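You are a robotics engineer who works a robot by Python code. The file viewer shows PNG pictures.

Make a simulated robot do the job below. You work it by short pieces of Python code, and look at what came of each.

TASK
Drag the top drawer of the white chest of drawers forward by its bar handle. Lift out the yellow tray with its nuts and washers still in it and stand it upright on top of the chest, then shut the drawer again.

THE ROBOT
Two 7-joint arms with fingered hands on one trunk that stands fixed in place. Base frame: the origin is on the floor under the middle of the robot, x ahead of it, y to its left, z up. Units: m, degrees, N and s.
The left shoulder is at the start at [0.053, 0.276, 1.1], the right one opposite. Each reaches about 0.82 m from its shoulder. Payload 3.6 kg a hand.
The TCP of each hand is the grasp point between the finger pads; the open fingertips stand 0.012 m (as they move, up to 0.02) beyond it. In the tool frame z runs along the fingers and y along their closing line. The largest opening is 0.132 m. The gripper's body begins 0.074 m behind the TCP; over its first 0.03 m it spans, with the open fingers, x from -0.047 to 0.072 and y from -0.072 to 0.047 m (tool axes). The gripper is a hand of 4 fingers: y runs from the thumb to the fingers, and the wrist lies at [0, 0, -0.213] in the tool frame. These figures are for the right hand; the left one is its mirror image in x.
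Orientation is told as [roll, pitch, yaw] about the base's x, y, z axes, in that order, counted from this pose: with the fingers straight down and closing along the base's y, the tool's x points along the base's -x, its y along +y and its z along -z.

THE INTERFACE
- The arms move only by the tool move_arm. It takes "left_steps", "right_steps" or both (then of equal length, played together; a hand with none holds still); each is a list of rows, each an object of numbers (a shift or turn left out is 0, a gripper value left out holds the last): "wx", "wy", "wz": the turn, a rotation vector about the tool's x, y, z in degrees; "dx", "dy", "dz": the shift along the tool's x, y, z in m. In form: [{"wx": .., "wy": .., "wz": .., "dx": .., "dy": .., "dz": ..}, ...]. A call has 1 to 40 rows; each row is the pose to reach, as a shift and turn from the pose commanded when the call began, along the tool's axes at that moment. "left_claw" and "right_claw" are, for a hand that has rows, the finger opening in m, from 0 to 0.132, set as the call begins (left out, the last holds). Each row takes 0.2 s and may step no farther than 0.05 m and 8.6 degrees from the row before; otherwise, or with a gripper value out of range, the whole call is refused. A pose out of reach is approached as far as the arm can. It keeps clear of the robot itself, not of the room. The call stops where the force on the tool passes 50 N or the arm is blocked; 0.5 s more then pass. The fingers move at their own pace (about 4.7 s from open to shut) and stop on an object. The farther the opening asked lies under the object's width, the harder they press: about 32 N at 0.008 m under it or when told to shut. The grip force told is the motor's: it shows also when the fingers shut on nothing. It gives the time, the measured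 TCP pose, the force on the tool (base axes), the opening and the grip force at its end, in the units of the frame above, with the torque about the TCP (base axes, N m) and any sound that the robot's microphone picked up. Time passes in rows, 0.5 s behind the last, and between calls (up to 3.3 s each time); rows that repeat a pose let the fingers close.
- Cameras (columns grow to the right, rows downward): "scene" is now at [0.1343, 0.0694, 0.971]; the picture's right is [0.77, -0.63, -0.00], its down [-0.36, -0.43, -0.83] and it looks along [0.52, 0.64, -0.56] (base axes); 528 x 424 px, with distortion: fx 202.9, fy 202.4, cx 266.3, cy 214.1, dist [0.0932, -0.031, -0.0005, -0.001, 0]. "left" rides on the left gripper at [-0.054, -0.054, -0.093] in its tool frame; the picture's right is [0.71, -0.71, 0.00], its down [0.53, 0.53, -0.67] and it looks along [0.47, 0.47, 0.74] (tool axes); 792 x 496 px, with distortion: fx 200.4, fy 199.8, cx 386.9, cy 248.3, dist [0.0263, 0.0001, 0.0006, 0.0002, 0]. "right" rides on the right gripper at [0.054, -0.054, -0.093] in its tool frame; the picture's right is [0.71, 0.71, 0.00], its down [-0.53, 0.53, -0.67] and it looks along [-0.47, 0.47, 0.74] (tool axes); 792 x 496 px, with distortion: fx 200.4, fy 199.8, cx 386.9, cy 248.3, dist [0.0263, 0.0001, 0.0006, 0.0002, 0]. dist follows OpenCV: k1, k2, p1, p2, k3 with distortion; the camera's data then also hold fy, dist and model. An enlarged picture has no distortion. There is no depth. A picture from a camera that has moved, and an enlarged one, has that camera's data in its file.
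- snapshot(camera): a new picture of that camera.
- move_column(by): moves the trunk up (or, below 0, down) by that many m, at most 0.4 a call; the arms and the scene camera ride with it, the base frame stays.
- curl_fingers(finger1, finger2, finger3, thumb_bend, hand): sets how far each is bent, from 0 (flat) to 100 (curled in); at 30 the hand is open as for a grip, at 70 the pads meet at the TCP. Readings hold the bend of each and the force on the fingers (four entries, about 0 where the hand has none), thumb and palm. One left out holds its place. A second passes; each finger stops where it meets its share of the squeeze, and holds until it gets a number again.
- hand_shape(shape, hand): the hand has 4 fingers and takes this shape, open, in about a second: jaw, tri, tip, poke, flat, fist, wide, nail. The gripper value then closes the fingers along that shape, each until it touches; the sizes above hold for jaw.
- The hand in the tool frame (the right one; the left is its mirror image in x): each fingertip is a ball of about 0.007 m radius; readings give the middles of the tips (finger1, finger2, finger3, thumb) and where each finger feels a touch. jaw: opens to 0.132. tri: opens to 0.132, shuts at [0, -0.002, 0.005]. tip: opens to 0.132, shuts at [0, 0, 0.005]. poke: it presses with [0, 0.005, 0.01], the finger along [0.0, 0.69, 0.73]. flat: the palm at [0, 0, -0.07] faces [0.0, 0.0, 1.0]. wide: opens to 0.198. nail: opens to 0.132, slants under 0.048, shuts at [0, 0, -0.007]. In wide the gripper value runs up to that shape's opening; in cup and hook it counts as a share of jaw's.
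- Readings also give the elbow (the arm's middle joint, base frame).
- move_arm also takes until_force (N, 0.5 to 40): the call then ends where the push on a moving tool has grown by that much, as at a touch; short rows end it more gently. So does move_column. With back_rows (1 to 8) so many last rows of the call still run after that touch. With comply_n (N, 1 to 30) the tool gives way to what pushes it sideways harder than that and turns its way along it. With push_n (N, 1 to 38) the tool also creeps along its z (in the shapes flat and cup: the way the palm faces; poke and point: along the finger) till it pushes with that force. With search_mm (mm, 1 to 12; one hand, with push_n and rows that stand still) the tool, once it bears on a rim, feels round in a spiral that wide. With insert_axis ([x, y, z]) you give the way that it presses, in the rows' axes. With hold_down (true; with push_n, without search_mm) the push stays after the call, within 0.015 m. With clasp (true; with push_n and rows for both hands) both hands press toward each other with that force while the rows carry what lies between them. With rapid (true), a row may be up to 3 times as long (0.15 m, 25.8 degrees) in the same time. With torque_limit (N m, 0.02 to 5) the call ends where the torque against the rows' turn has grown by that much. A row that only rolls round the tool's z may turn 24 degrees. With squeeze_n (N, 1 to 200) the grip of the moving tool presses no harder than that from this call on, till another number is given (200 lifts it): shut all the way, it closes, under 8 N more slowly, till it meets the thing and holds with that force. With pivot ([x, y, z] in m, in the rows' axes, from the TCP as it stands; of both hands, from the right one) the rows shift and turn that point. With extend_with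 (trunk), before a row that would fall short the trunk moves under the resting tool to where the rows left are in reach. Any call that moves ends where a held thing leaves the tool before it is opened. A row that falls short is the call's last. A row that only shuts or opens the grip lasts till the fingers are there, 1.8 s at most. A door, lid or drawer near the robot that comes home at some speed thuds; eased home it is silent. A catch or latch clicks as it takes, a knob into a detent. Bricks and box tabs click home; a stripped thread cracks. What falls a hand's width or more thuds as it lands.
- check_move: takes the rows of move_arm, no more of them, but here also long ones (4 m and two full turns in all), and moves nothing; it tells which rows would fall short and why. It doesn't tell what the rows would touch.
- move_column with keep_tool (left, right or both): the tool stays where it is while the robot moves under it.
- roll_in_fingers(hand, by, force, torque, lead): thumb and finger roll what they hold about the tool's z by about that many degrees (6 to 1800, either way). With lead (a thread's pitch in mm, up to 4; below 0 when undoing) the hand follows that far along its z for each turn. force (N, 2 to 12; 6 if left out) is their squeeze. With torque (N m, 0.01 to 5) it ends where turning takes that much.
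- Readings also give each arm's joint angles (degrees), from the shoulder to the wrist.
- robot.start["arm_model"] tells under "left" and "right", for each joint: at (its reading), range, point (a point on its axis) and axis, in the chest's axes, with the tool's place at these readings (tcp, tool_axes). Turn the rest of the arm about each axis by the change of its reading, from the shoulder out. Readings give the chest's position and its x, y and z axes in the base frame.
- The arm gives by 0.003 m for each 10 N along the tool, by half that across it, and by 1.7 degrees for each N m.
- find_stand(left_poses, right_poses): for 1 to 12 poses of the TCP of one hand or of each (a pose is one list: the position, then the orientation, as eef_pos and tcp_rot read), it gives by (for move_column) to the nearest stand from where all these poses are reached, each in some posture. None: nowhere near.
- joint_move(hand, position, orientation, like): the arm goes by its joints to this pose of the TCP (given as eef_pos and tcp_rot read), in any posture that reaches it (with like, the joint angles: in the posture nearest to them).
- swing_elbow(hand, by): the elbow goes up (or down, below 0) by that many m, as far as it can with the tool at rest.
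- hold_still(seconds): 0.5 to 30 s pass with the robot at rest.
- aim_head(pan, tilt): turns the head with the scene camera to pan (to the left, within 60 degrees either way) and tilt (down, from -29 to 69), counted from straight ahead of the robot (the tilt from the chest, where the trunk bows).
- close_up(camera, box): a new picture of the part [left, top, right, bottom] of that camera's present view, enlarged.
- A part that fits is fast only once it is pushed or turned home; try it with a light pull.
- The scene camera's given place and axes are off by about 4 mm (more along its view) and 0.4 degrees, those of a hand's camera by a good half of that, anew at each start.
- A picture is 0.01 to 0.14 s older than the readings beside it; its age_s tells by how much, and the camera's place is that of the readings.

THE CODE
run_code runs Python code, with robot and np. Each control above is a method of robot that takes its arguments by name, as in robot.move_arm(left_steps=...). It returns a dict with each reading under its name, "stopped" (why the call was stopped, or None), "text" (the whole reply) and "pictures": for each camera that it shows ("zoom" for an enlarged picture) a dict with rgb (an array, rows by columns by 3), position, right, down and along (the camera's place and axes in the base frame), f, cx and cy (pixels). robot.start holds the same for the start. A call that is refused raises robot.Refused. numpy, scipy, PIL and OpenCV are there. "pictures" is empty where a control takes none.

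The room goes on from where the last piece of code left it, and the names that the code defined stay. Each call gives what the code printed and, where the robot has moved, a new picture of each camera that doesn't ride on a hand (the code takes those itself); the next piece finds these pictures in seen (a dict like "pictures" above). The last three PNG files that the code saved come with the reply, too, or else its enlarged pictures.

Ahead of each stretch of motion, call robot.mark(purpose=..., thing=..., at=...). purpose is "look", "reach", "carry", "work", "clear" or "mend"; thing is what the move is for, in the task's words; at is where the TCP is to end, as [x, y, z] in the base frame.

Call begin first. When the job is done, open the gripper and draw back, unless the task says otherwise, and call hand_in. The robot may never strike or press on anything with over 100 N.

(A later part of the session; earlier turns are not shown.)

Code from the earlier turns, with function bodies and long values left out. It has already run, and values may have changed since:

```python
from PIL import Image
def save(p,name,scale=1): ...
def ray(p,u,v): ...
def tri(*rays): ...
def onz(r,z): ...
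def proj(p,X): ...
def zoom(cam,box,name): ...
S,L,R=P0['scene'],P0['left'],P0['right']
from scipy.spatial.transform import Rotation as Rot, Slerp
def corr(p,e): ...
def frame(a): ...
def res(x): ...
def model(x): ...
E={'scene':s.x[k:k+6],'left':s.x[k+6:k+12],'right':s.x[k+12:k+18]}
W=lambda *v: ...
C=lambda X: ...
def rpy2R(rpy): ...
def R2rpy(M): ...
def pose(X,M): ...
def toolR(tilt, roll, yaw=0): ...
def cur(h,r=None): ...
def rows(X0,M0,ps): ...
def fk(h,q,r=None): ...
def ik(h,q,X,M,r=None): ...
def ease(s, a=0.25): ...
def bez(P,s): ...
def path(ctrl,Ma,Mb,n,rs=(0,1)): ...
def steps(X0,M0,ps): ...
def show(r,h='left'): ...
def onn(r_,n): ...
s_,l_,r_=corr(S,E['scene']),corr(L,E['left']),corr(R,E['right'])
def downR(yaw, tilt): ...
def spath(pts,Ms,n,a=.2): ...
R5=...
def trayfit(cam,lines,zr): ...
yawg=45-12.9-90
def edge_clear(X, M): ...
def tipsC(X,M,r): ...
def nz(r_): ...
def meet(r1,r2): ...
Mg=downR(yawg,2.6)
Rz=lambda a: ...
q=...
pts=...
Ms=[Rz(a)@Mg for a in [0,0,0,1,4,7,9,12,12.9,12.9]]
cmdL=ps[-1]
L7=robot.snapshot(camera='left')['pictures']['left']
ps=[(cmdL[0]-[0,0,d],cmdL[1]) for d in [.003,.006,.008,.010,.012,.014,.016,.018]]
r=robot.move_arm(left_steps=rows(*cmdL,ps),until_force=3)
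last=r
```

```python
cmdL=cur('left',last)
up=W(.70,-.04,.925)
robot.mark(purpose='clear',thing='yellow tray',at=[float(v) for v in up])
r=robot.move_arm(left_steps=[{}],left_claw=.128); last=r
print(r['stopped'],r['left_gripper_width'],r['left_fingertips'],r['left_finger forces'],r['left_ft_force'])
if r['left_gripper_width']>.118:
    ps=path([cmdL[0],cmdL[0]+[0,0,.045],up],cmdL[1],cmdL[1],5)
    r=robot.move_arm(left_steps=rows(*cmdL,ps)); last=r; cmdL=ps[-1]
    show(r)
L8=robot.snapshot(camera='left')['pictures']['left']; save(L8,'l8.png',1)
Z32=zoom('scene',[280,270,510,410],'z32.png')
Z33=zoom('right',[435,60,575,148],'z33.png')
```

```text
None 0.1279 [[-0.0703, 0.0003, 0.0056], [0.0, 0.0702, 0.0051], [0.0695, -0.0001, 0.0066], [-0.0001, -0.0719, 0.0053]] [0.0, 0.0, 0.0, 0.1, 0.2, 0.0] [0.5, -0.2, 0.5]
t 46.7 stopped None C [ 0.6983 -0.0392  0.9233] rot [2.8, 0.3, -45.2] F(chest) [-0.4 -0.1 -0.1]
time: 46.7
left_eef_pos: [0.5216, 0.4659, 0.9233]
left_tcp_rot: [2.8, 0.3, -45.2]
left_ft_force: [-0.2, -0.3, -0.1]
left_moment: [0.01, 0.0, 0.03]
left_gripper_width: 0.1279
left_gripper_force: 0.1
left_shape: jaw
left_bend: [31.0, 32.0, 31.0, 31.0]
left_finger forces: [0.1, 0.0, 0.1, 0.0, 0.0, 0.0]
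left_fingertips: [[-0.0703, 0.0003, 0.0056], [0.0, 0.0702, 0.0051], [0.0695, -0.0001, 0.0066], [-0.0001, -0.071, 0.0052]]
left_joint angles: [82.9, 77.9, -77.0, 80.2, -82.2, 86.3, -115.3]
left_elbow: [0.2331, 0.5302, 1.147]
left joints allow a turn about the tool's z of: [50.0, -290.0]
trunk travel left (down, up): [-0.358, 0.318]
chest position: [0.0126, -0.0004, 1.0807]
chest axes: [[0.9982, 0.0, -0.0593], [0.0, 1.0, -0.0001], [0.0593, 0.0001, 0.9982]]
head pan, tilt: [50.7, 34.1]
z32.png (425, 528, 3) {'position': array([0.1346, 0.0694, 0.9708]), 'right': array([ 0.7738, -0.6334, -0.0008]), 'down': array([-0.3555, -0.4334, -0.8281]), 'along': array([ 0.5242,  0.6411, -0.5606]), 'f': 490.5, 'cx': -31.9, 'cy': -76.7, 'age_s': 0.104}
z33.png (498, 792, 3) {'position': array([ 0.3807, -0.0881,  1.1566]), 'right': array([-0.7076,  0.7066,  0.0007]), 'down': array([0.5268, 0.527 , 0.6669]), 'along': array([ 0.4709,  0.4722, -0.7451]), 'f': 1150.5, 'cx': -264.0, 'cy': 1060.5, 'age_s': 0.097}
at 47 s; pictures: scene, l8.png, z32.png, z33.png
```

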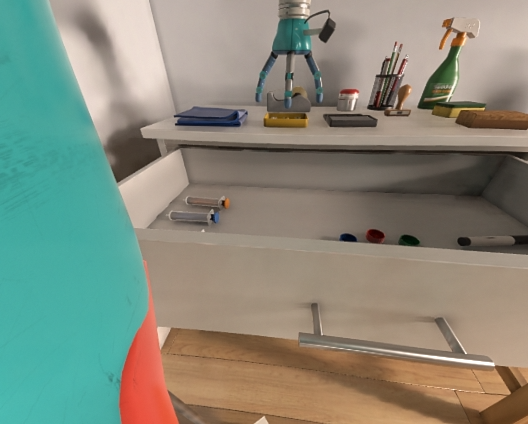

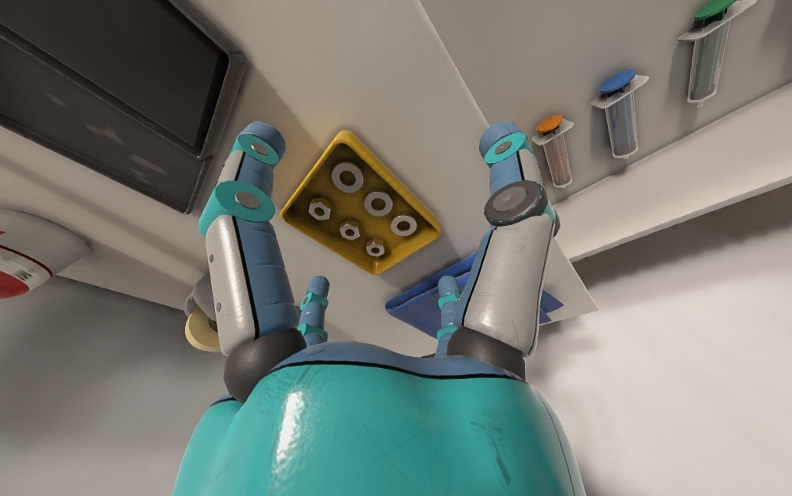

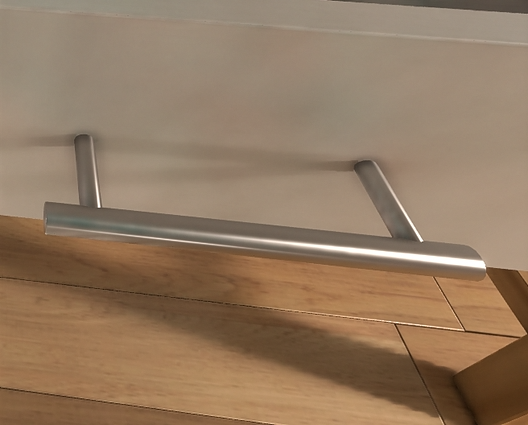

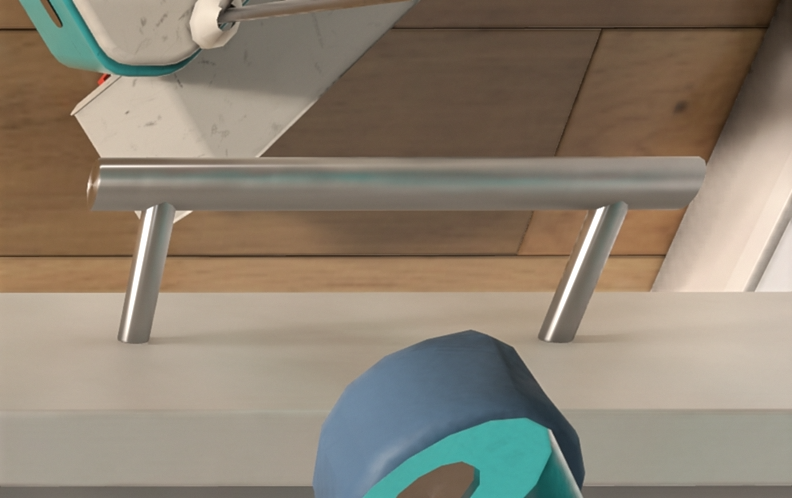

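```python
a,b=corr(Z32,E['scene']),corr(Z33,E['right'])
for p,q in [((45,218),(700,182)),((481,264),(93,184)),((84,138),(556,335)),((365,166),(133,336))]:
    X,e=tri(ray(a,*p),ray(b,*q)); print(C(X),e)
Mc=toolR(58,135)
pts=[cmdL[0],W(.58,-.065,.93),W(.40,-.115,.915),W(.275,-.143,.90),W(.212,-.149,.835),W(.203,-.149,.77),W(.205,-.149,.736)]
Ms=[cmdL[1],downR(-55,7),downR(-72,13),downR(-85,17),toolR(67,135),toolR(60,135),Mc]
ps=spath(pts,Ms,26,.2); print(steps(*cmdL,ps))
push=[(W(n,-.149,.736),Mc) for n in np.arange(.24,.6,.035)]
r=robot.check_move(left_steps=rows(*cmdL,ps+push)); print(r['text'].split('\n')[0])
q=last['left_joint angles']
for i,(X,m) in enumerate(ps+push):
    q,e,p=ik('left',q,X,m,last)
    rad=max(.007,.07-.014*.2*i)
    tips=np.array([C(X+m@v) for v in [(rad,0,.005),(-rad,0,.005),(0,rad,.005),(0,-rad,.005)]])
    print(C(X).round(3),q.round(),'elb',C(p[3]).round(2),'tip nmax',tips[tips[:,0].argmax()].round(3),'zmin',tips[:,2].min().round(3))
```

```text
[ 0.2423 -0.0649  0.7564] [0.0009, 0.0009]
[ 0.2432 -0.2333  0.7547] [0.0011, 0.0011]
[ 0.2803 -0.0852  0.7543] [0.0022, 0.0022]
[ 0.2809 -0.2124  0.7523] [0.0019, 0.0019]
(np.float64(0.0337496165390034), np.float64(3.460725675087771))
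every row is in reach
[ 0.697 -0.041  0.925] [  83.   77.  -77.   80.  -82.   86. -116.] elb [0.54 0.21 1.15] tip nmax [ 0.767 -0.041  0.924] zmin 0.917
[ 0.689 -0.042  0.926] [  83.   78.  -77.   83.  -82.   86. -114.] elb [0.54 0.21 1.15] tip nmax [ 0.756 -0.043  0.925] zmin 0.917
[ 0.674 -0.045  0.927] [  83.   79.  -77.   87.  -83.   86. -112.] elb [0.54 0.22 1.15] tip nmax [ 0.739 -0.047  0.926] zmin 0.918
[ 0.654 -0.049  0.928] [  84.   80.  -77.   92.  -84.   85. -109.] elb [0.53 0.22 1.15] tip nmax [ 0.716 -0.053  0.928] zmin 0.919
[ 0.629 -0.054  0.929] [  84.   81.  -77.   99.  -84.   85. -105.] elb [0.53 0.22 1.16] tip nmax [ 0.687 -0.06   0.93 ] zmin 0.919
[ 0.599 -0.061  0.93 ] [  85.   81.  -76.  106.  -86.   85. -101.] elb [0.53 0.22 1.16] tip nmax [ 0.655 -0.069  0.931] zmin 0.919
[ 0.57  -0.067  0.93 ] [ 86.  81. -76. 112. -87.  85. -96.] elb [0.53 0.22 1.16] tip nmax [ 0.622 -0.077  0.932] zmin 0.918
[ 0.541 -0.075  0.929] [ 87.  79. -76. 117. -88.  86. -92.] elb [0.53 0.21 1.16] tip nmax [ 0.59  -0.087  0.931] zmin 0.917
[ 0.512 -0.083  0.927] [ 88.  77. -76. 121. -89.  87. -88.] elb [0.54 0.2  1.16] tip nmax [ 0.558 -0.097  0.929] zmin 0.914
[ 0.483 -0.092  0.924] [ 89.  74. -76. 125. -90.  88. -83.] elb [0.54 0.18 1.16] tip nmax [ 0.525 -0.106  0.927] zmin 0.912
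[ 0.454 -0.1    0.921] [ 90.  69. -77. 128. -91.  89. -79.] elb [0.54 0.16 1.16] tip nmax [ 0.493 -0.116  0.924] zmin 0.908
[ 0.425 -0.109  0.918] [ 91.  65. -77. 130. -91.  90. -75.] elb [0.54 0.13 1.16] tip nmax [ 0.461 -0.125  0.92 ] zmin 0.905
[ 0.395 -0.116  0.915] [ 93.  59. -77. 132. -92.  92. -70.] elb [0.54 0.1  1.16] tip nmax [ 0.428 -0.133  0.917] zmin 0.902
[ 0.365 -0.124  0.912] [ 94.  53. -78. 133. -92.  93. -66.] elb [0.53 0.07 1.16] tip nmax [ 0.394 -0.141  0.914] zmin 0.9
[ 0.334 -0.131  0.909] [ 96.  47. -78. 133. -91.  94. -63.] elb [0.51 0.03 1.16] tip nmax [ 0.36  -0.149  0.911] zmin 0.898
[ 0.304 -0.138  0.906] [ 98.  40. -79. 133. -91.  95. -60.] elb [ 0.5  -0.    1.16] tip nmax [ 0.327 -0.155  0.907] zmin 0.895
[ 0.278 -0.143  0.901] [ 99.  34. -80. 132. -91.  96. -57.] elb [ 0.48 -0.03  1.15] tip nmax [ 0.298 -0.159  0.902] zmin 0.89
[ 0.252 -0.146  0.888] [100.  27. -82. 130. -92.  96. -54.] elb [ 0.45 -0.06  1.15] tip nmax [ 0.27  -0.161  0.889] zmin 0.878
[ 0.228 -0.148  0.865] [100.  19. -85. 128. -94.  97. -51.] elb [ 0.43 -0.09  1.13] tip nmax [ 0.243 -0.162  0.865] zmin 0.855
[ 0.213 -0.149  0.838] [ 99.  13. -89. 125. -98.  97. -48.] elb [ 0.4  -0.1   1.12] tip nmax [ 0.226 -0.161  0.838] zmin 0.829
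[ 0.207 -0.149  0.81 ] [  98.    8.  -94.  122. -101.   97.  -46.] elb [ 0.38 -0.12  1.1 ] tip nmax [ 0.218 -0.139  0.81 ] zmin 0.801
[ 0.203 -0.149  0.783] [  96.    4.  -98.  118. -103.   97.  -44.] elb [ 0.37 -0.12  1.08] tip nmax [ 0.213 -0.141  0.782] zmin 0.775
[ 0.203 -0.149  0.762] [  95.    1. -101.  116. -105.   97.  -44.] elb [ 0.36 -0.13  1.07] tip nmax [ 0.211 -0.143  0.761] zmin 0.755
[ 0.204 -0.149  0.748] [  94.   -0. -104.  114. -107.   97.  -43.] elb [ 0.35 -0.13  1.06] tip nmax [ 0.211 -0.144  0.746] zmin 0.741
[ 0.205 -0.149  0.739] [  93.   -1. -105.  113. -108.   96.  -43.] elb [ 0.35 -0.13  1.05] tip nmax [ 0.211 -0.144  0.737] zmin 0.732
[ 0.205 -0.149  0.736] [  93.   -1. -105.  112. -108.   96.  -43.] elb [ 0.35 -0.13  1.05] tip nmax [ 0.212 -0.144  0.734] zmin 0.729
[ 0.24  -0.149  0.736] [  93.    4. -107.  115. -110.   94.  -46.] elb [ 0.38 -0.12  1.06] tip nmax [ 0.247 -0.144  0.734] zmin 0.729
[ 0.275 -0.149  0.736] [  94.   10. -109.  117. -112.   91.  -48.] elb [ 0.4  -0.1   1.07] tip nmax [ 0.282 -0.144  0.734] zmin 0.729
[ 0.31  -0.149  0.736] [  94.   16. -111.  118. -115.   88.  -52.] elb [ 0.43 -0.09  1.08] tip nmax [ 0.317 -0.144  0.734] zmin 0.729
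[ 0.345 -0.149  0.736] [  95.   21. -114.  118. -117.   85.  -56.] elb [ 0.45 -0.07  1.09] tip nmax [ 0.352 -0.144  0.734] zmin 0.729
[ 0.38  -0.149  0.736] [  95.   26. -116.  118. -119.   82.  -60.] elb [ 0.46 -0.05  1.1 ] tip nmax [ 0.387 -0.144  0.734] zmin 0.729
[ 0.415 -0.149  0.736] [  96.   31. -117.  117. -120.   78.  -64.] elb [ 0.48 -0.03  1.11] tip nmax [ 0.422 -0.144  0.734] zmin 0.729
[ 0.45  -0.149  0.736] [  96.   35. -119.  115. -122.   75.  -69.] elb [ 0.49 -0.01  1.12] tip nmax [ 0.457 -0.144  0.734] zmin 0.729
[ 0.485 -0.149  0.736] [  96.   39. -121.  112. -122.   71.  -74.] elb [0.5  0.   1.13] tip nmax [ 0.492 -0.144  0.734] zmin 0.729
[ 0.52  -0.149  0.736] [  96.   42. -122.  109. -122.   67.  -79.] elb [0.51 0.02 1.13] tip nmax [ 0.527 -0.144  0.734] zmin 0.729
[ 0.555 -0.149  0.736] [  96.   44. -123.  104. -122.   63.  -85.] elb [0.52 0.03 1.13] tip nmax [ 0.562 -0.144  0.734] zmin 0.729
[ 0.59  -0.149  0.736] [  95.   46. -124.   99. -121.   59.  -90.] elb [0.52 0.04 1.13] tip nmax [ 0.597 -0.154  0.734] zmin 0.729
at 47 s; pictures: scene
```

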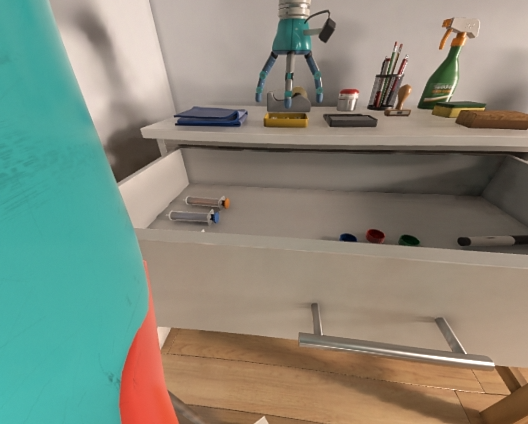

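```python
def plane(cam,p,q):
    o,d1=ray(cam,p[0]/2,p[1]/2); _,d2=ray(cam,q[0]/2,q[1]/2); nn=np.cross(d1,d2); nn/=np.linalg.norm(nn); return nn,nn@o
r5=corr(R5,E['right'])
for nm,pl in [('right wire',[plane(l_,(932,88),(1130,0)),plane(r_,(877,120),(906,0)),plane(r5,(950,120),(1033,0))]),('left wire',[plane(l_,(934,90),(1155,207)),plane(r_,(880,123),(1268,38))])]:
    for z in [.25,.7,.8,.9]:
        A_=np.array([p[0][:2] for p in pl]); b_=np.array([p[1]-p[0][2]*z for p in pl])
        print(nm,C(np.r_[np.linalg.lstsq(A_,b_,rcond=None)[0],z]).round(3))
for X,m in ps[-8:]: print('cam',C(X+m@[-.054,-.054,-.093]).round(3))
```

```text
right wire [ 0.207 -0.05   0.25 ]
right wire [ 0.082 -0.108  0.7  ]
right wire [ 0.054 -0.121  0.8  ]
right wire [ 0.026 -0.134  0.9  ]
left wire [ 0.207 -0.049  0.25 ]
left wire [0.187 0.021 0.7  ]
left wire [0.183 0.037 0.8  ]
left wire [0.178 0.053 0.9  ]
cam [ 0.124 -0.149  0.925]
cam [ 0.106 -0.149  0.894]
cam [ 0.097 -0.149  0.86 ]
cam [ 0.092 -0.149  0.827]
cam [ 0.09  -0.149  0.803]
cam [ 0.09  -0.149  0.787]
cam [ 0.091 -0.149  0.778]
cam [ 0.091 -0.149  0.774]
at 47 s; pictures: none, as the robot has not moved
```

```python
tp=-.164
pts=[cmdL[0],W(.58,-.067,.93),W(.40,-.12,.915),W(.275,-.152,.90),W(.214,-.162,.835),W(.206,tp,.77),W(.208,tp,.736)]
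ps=spath(pts,Ms,26,.2)
push=[(W(n,tp,.736),Mc) for n in np.arange(.24,.6,.035)]
r=robot.check_move(left_steps=rows(*cmdL,ps+push)); print(r['text'].split('\n')[0])
if 'every row is in reach' in r['text']:
    robot.mark(purpose='reach',thing='bar handle of the top drawer',at=[float(v) for v in pts[-1]])
    r=robot.move_arm(left_steps=rows(*cmdL,ps),left_claw=0.0,squeeze_n=200); last=r; cmdL=ps[-1]
    show(r)
    L9=robot.snapshot(camera='left')['pictures']['left']; save(L9,'l9.png',1)
    Z34=zoom('right',[415,20,595,133],'z34.png')
```

```text
every row is in reach
t 52.3 stopped None C [ 0.2078 -0.1624  0.7357] rot [23.4, 22.1, -85.3] F(chest) [-0.4 -0.1 -0.2]
time: 52.3
left_eef_pos: [0.2618, 0.032, 0.7357]
left_tcp_rot: [23.4, 22.1, -85.3]
left_ft_force: [-0.2, -0.3, -0.2]
left_moment: [0.04, 0.0, 0.02]
left_gripper_width: 0.0
left_gripper_force: 2.9
left_shape: jaw
left_bend: [69.0, 69.0, 69.0, 70.0]
left_finger forces: [0.0, 0.0, 0.1, 0.1, 0.1, 0.0]
left_fingertips: [[-0.0069, -0.0003, 0.0067], [-0.0006, 0.0054, 0.0074], [0.0082, -0.0005, 0.0068], [0.0003, -0.0064, 0.0058]]
left_joint angles: [92.8, -1.2, -104.5, 109.7, -107.7, 95.7, -45.9]
left_elbow: [0.3378, 0.1535, 1.0529]
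left joints allow a turn about the tool's z of: [20.0, -220.0]
trunk travel left (down, up): [-0.358, 0.318]
chest position: [0.0138, -0.0005, 1.0809]
chest axes: [[0.9982, 0.0, -0.0595], [0.0, 1.0, 0.0001], [0.0595, -0.0001, 0.9982]]
head pan, tilt: [50.7, 34.1]
z34.png (498, 792, 3) {'position': array([ 0.3806, -0.0883,  1.1566]), 'right': array([-0.7076,  0.7066,  0.0006]), 'down': array([0.5267, 0.5269, 0.6671]), 'along': array([ 0.4711,  0.4723, -0.745 ]), 'f': 905.8, 'cx': -120.0, 'cy': 1004.0, 'age_s': 0.096}
at 52 s; pictures: scene, l9.png, z34.png
```

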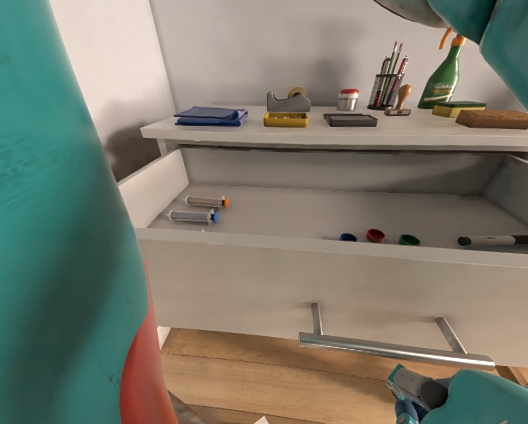

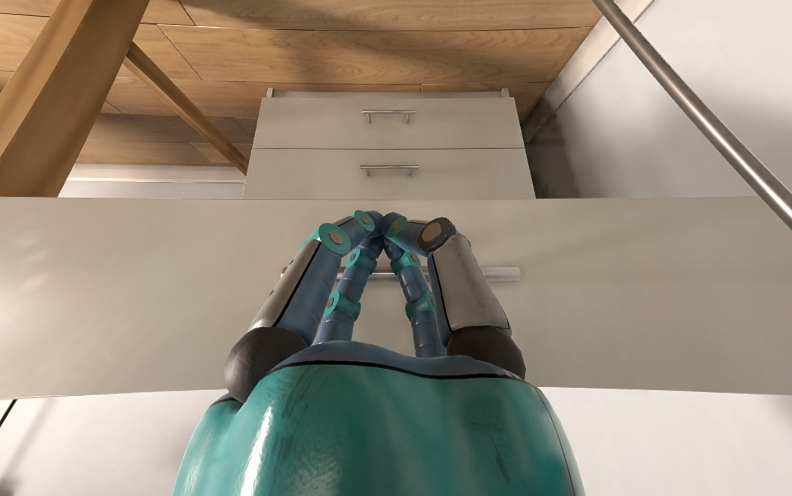

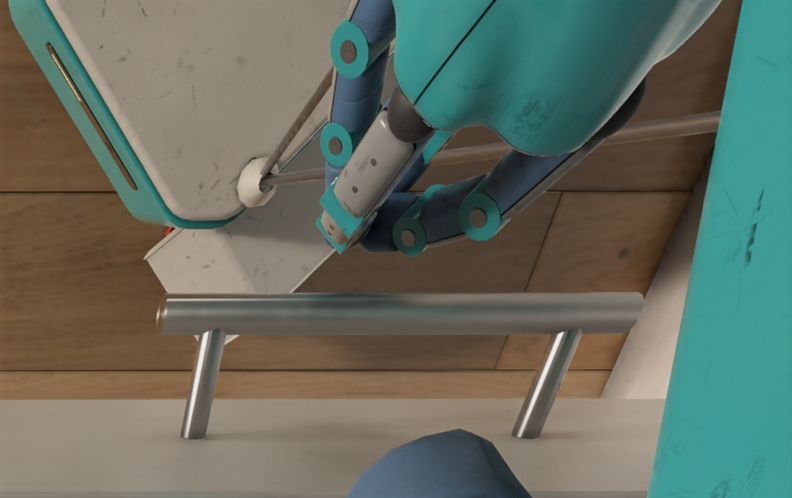

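```python
n0=.208;n1=.547
ps=[(W(n0+(n1-n0)*e,tp,.736),Mc) for e in ease(np.arange(1,29)/28,.35)]
robot.mark(purpose='work',thing='top drawer of the white chest of drawers',at=[float(v) for v in W(.573,tp,.736)])
r=robot.move_arm(left_steps=rows(*cmdL,ps)); last=r; cmdL=ps[-1]
show(r)
L10=robot.snapshot(camera='left')['pictures']['left']; save(L10,'l10.png',1)
```

```text
t 58.2 stopped None C [ 0.5458 -0.1628  0.7346] rot [23.4, 22.0, -85.1] F(chest) [-5.2  0.5 -1.1]
time: 58.2
left_eef_pos: [0.5011, 0.2707, 0.7346]
left_tcp_rot: [23.4, 22.0, -85.1]
left_ft_force: [-4.0, -3.3, -1.1]
left_moment: [0.06, -0.01, 0.02]
left_gripper_width: 0.0048
left_gripper_force: 2.9
left_shape: jaw
left_bend: [70.0, 70.0, 70.0, 68.0]
left_finger forces: [0.0, 2.1, 2.9, 0.0, 0.0, 0.1]
left_fingertips: [[-0.0067, 0.0004, 0.0055], [0.0002, 0.0071, 0.004], [0.0063, 0.0002, 0.0045], [-0.0002, -0.0065, 0.0039]]
left_touch: [-, [0.0048, 0.0264, -0.005], [0.0272, 0.0048, -0.0047], -]
left_joint angles: [94.6, 42.5, -119.9, 103.1, -120.6, 66.0, -85.5]
left_elbow: [0.3472, 0.3775, 1.1241]
left joints allow a turn about the tool's z of: [100.0, -300.0]
trunk travel left (down, up): [-0.358, 0.318]
chest position: [0.0136, -0.0006, 1.0809]
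chest axes: [[0.9982, 0.0, -0.0593], [0.0, 1.0, 0.0002], [0.0593, -0.0002, 0.9982]]
head pan, tilt: [50.7, 34.1]
at 58 s; pictures: scene, l10.png
```

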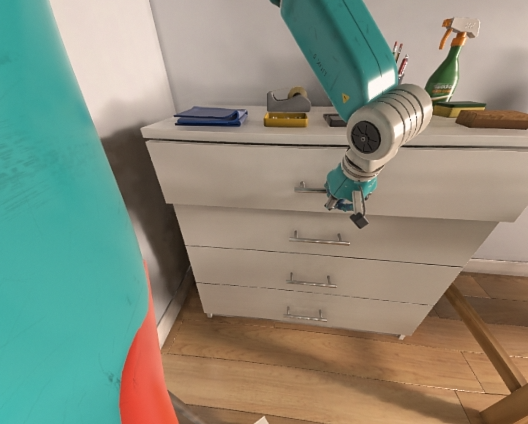

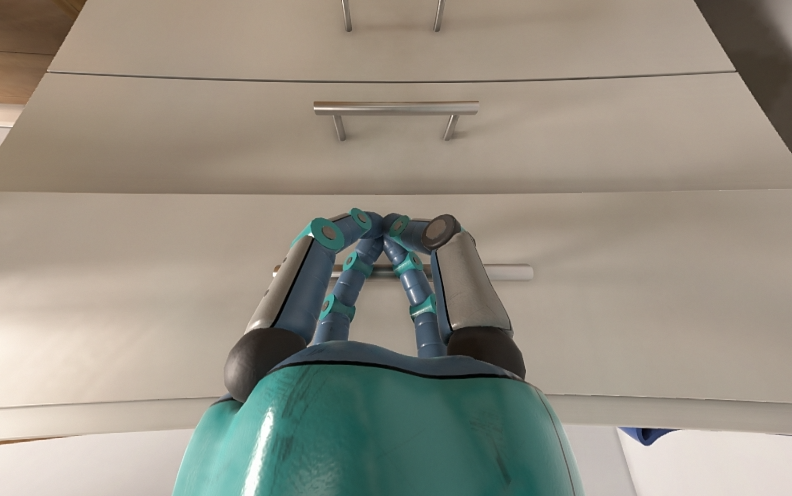

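```python
ps=[(W(n,tp,.736),Mc) for n in [.552,.557,.562,.566,.570,.573,.576,.579,.582,.585,.588]]
r=robot.move_arm(left_steps=rows(*cmdL,ps),until_force=10); last=r
show(r)
Z35=zoom('scene',[125,110,265,260],'z35.png')
Z36=zoom('scene',[125,85,265,175],'z36.png')
L11=robot.snapshot(camera='left')['pictures']['left']; save(L11,'l11.png',1)
```

```text
t 60.5 stopped stopped in row 9 (left hand): the force on the tool changed by as much as was asked; the commanded pose now lies on the row's line, as far along as the tool got C [ 0.5701 -0.1625  0.7331] rot [23.4, 22.1, -85.3] F(chest) [-3.2  0.2 -0.6]
time: 60.5
left_eef_pos: [0.5181, 0.2881, 0.7331]
left_tcp_rot: [23.4, 22.1, -85.3]
left_ft_force: [-2.4, -2.1, -0.6]
left_moment: [0.06, -0.01, -0.01]
left_gripper_width: 0.0085
left_gripper_force: 2.8
left_shape: jaw
left_bend: [70.0, 70.0, 70.0, 69.0]
left_finger forces: [0.0, 1.6, 1.5, 0.1, 0.1, 0.1]
left_fingertips: [[-0.0092, -0.0004, 0.0042], [-0.0006, 0.0081, 0.003], [0.0093, -0.0002, 0.0022], [-0.0002, -0.0065, 0.0039]]
left_touch: [-, [0.0052, 0.0297, -0.0071], [0.0292, 0.0066, -0.0049], -]
left_joint angles: [94.0, 44.1, -120.2, 99.5, -120.2, 63.3, -89.7]
left_elbow: [0.3461, 0.3871, 1.1234]
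left joints allow a turn about the tool's z of: [90.0, -310.0]
trunk travel left (down, up): [-0.357, 0.319]
chest position: [0.0138, -0.0005, 1.0809]
chest axes: [[0.9982, 0.0, -0.0595], [0.0, 1.0, 0.0001], [0.0595, -0.0001, 0.9982]]
head pan, tilt: [50.7, 34.1]
heard: click
stopped in row 9 (left hand): the force on the tool changed by as much as was asked; the commanded pose now lies on the row's line, as far along as the tool got
z35.png (425, 528, 3) {'position': array([0.1345, 0.0692, 0.9702]), 'right': array([ 0.7738, -0.6334, -0.0008]), 'down': array([-0.3554, -0.4333, -0.8282]), 'along': array([ 0.5242,  0.6412, -0.5604]), 'f': 583.1, 'cx': 461.0, 'cy': 293.2, 'age_s': 0.074}
z36.png (425, 528, 3) {'position': array([0.1346, 0.0692, 0.9702]), 'right': array([ 0.7738, -0.6334, -0.0008]), 'down': array([-0.3555, -0.4332, -0.8282]), 'along': array([ 0.5242,  0.6412, -0.5604]), 'f': 795.7, 'cx': 532.6, 'cy': 532.1, 'age_s': 0.078}
at 61 s; pictures: scene, z35.png, z36.png, l11.png
```

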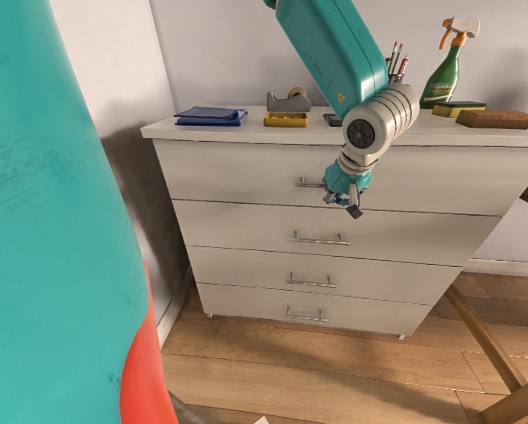

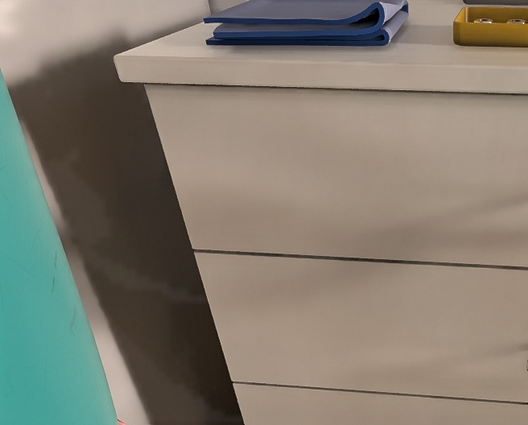

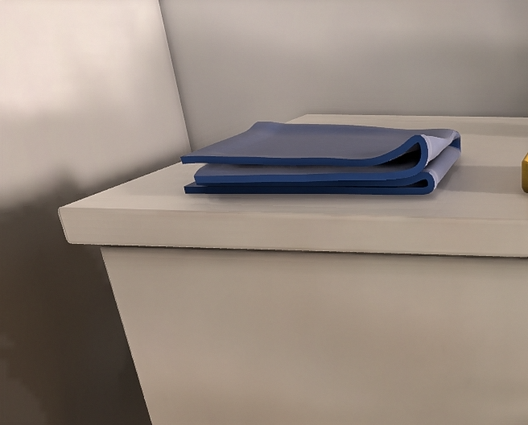

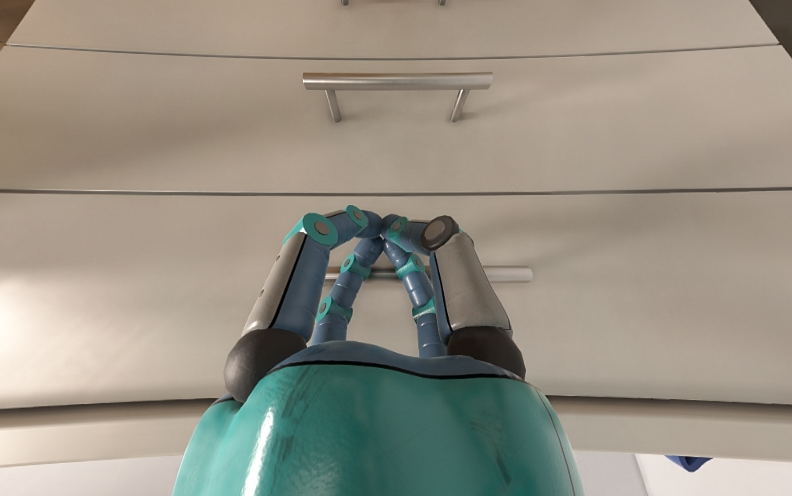

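```python
cmdL=cur('left',last)
end=W(.43,-.09,.89)
ps=path([cmdL[0],W(.47,-.16,.75),end],cmdL[1],toolR(72,135),16)
r=robot.check_move(left_steps=rows(*cmdL,ps)); print(r['text'].split('\n')[0])
if 'every row is in reach' in r['text']:
    robot.mark(purpose='clear',thing='top drawer of the white chest of drawers',at=[float(v) for v in end])
    r=robot.move_arm(left_steps=rows(*cmdL,ps),left_claw=.132); last=r; cmdL=ps[-1]
    show(r)
Z37=zoom('scene',[280,155,380,215],'z37.png')
Z38=zoom('scene',[245,85,335,150],'z38.png')
R9=robot.snapshot(camera='right')['pictures']['right']
u=proj(R9,W(.73,-.035,.87))[0]; print(u)
S9=robot.snapshot(camera='scene')['pictures']['scene']
Image.fromarray(np.vstack([S['rgb'][:340,120:],S9['rgb'][:340,120:]])).resize((816,1360),Image.LANCZOS).save('cmp.png')
```

```text
every row is in reach
t 66.5 stopped None C [ 0.431  -0.0896  0.8909] rot [13.2, 13.0, -88.8] F(chest) [ 0.1 -0.4  0.1]
time: 66.5
left_eef_pos: [0.3682, 0.2413, 0.8909]
left_tcp_rot: [13.2, 13.0, -88.8]
left_ft_force: [0.3, -0.2, 0.1]
left_moment: [0.03, 0.03, 0.0]
left_gripper_width: 0.131
left_gripper_force: 0.0
left_shape: jaw
left_bend: [30.0, 29.0, 30.0, 31.0]
left_finger forces: [0.1, 0.0, 0.0, 0.0, 0.0, 0.1]
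left_fingertips: [[-0.0726, -0.0006, 0.0054], [0.0, 0.0728, 0.0051], [0.0731, -0.0002, 0.0049], [-0.0008, -0.0734, 0.0044]]
left_joint angles: [114.2, 62.9, -109.5, 136.1, -96.2, 72.9, -86.7]
left_elbow: [0.2824, 0.4433, 1.2366]
left joints allow a turn about the tool's z of: [80.0, -260.0]
trunk travel left (down, up): [-0.357, 0.319]
chest position: [0.0134, -0.0011, 1.0791]
chest axes: [[0.9982, 0.0, -0.0598], [0.0, 1.0, 0.0], [0.0598, 0.0, 0.9982]]
head pan, tilt: [50.7, 34.1]
z37.png (425, 528, 3) {'position': array([0.1345, 0.0693, 0.9696]), 'right': array([ 0.7738, -0.6334, -0.0007]), 'down': array([-0.3554, -0.4333, -0.8282]), 'along': array([ 0.5243,  0.6412, -0.5604]), 'f': 1098.6, 'cx': -73.6, 'cy': 369.0, 'age_s': 0.083}
z38.png (425, 528, 3) {'position': array([0.1345, 0.0693, 0.9696]), 'right': array([ 0.7738, -0.6334, -0.0007]), 'down': array([-0.3554, -0.4333, -0.8282]), 'along': array([ 0.5243,  0.6412, -0.5604]), 'f': 1209.4, 'cx': 125.5, 'cy': 774.0, 'age_s': 0.083}
[493.3858 319.679 ]
at 67 s; pictures: scene, z37.png, z38.png, cmp.png
```

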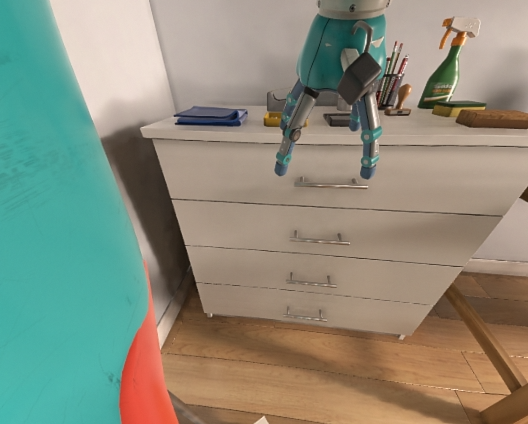

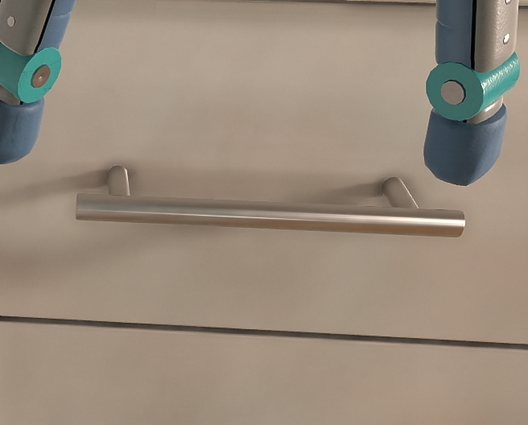

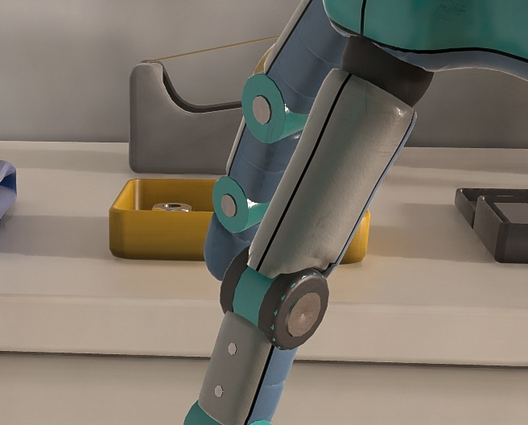

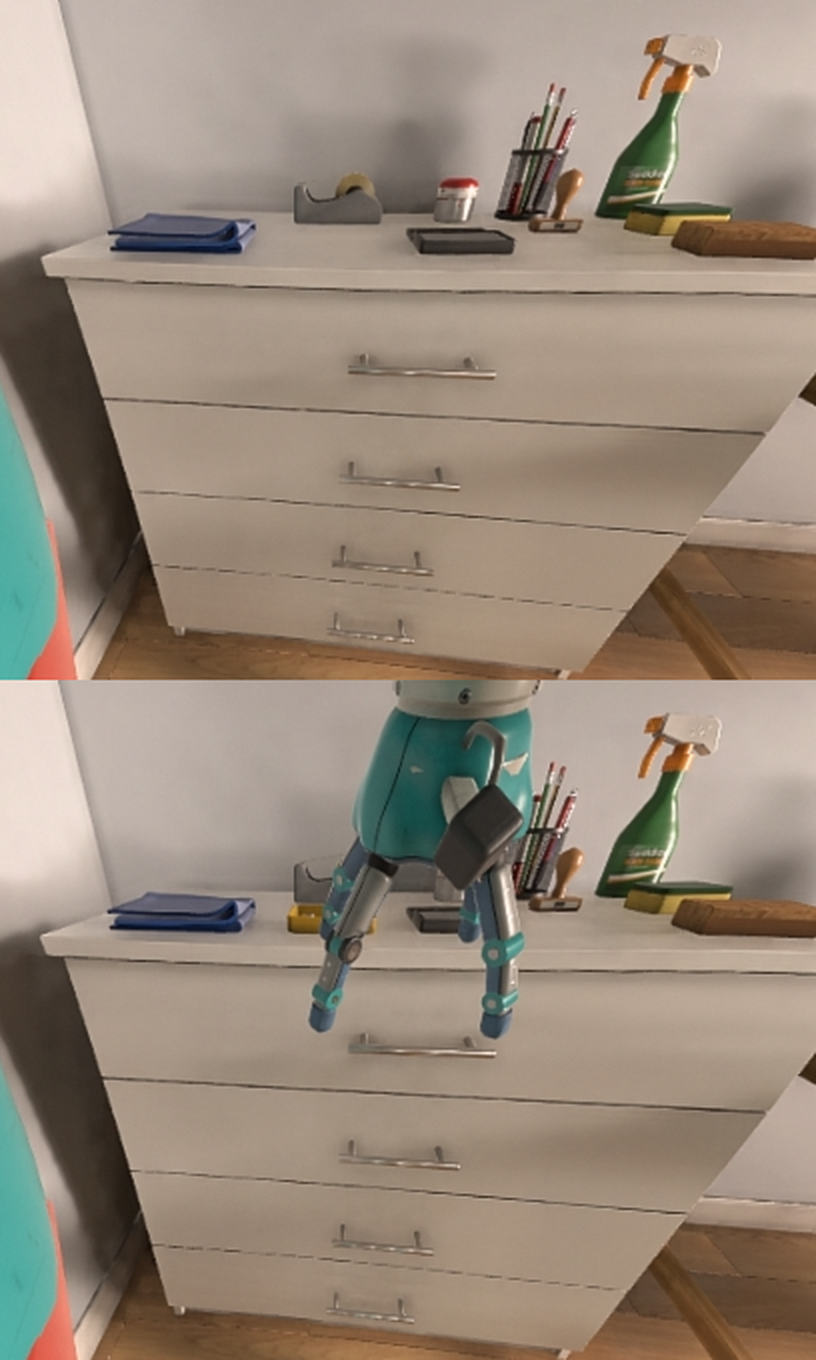

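Request:
hand_in()

```text
Handed in.
```

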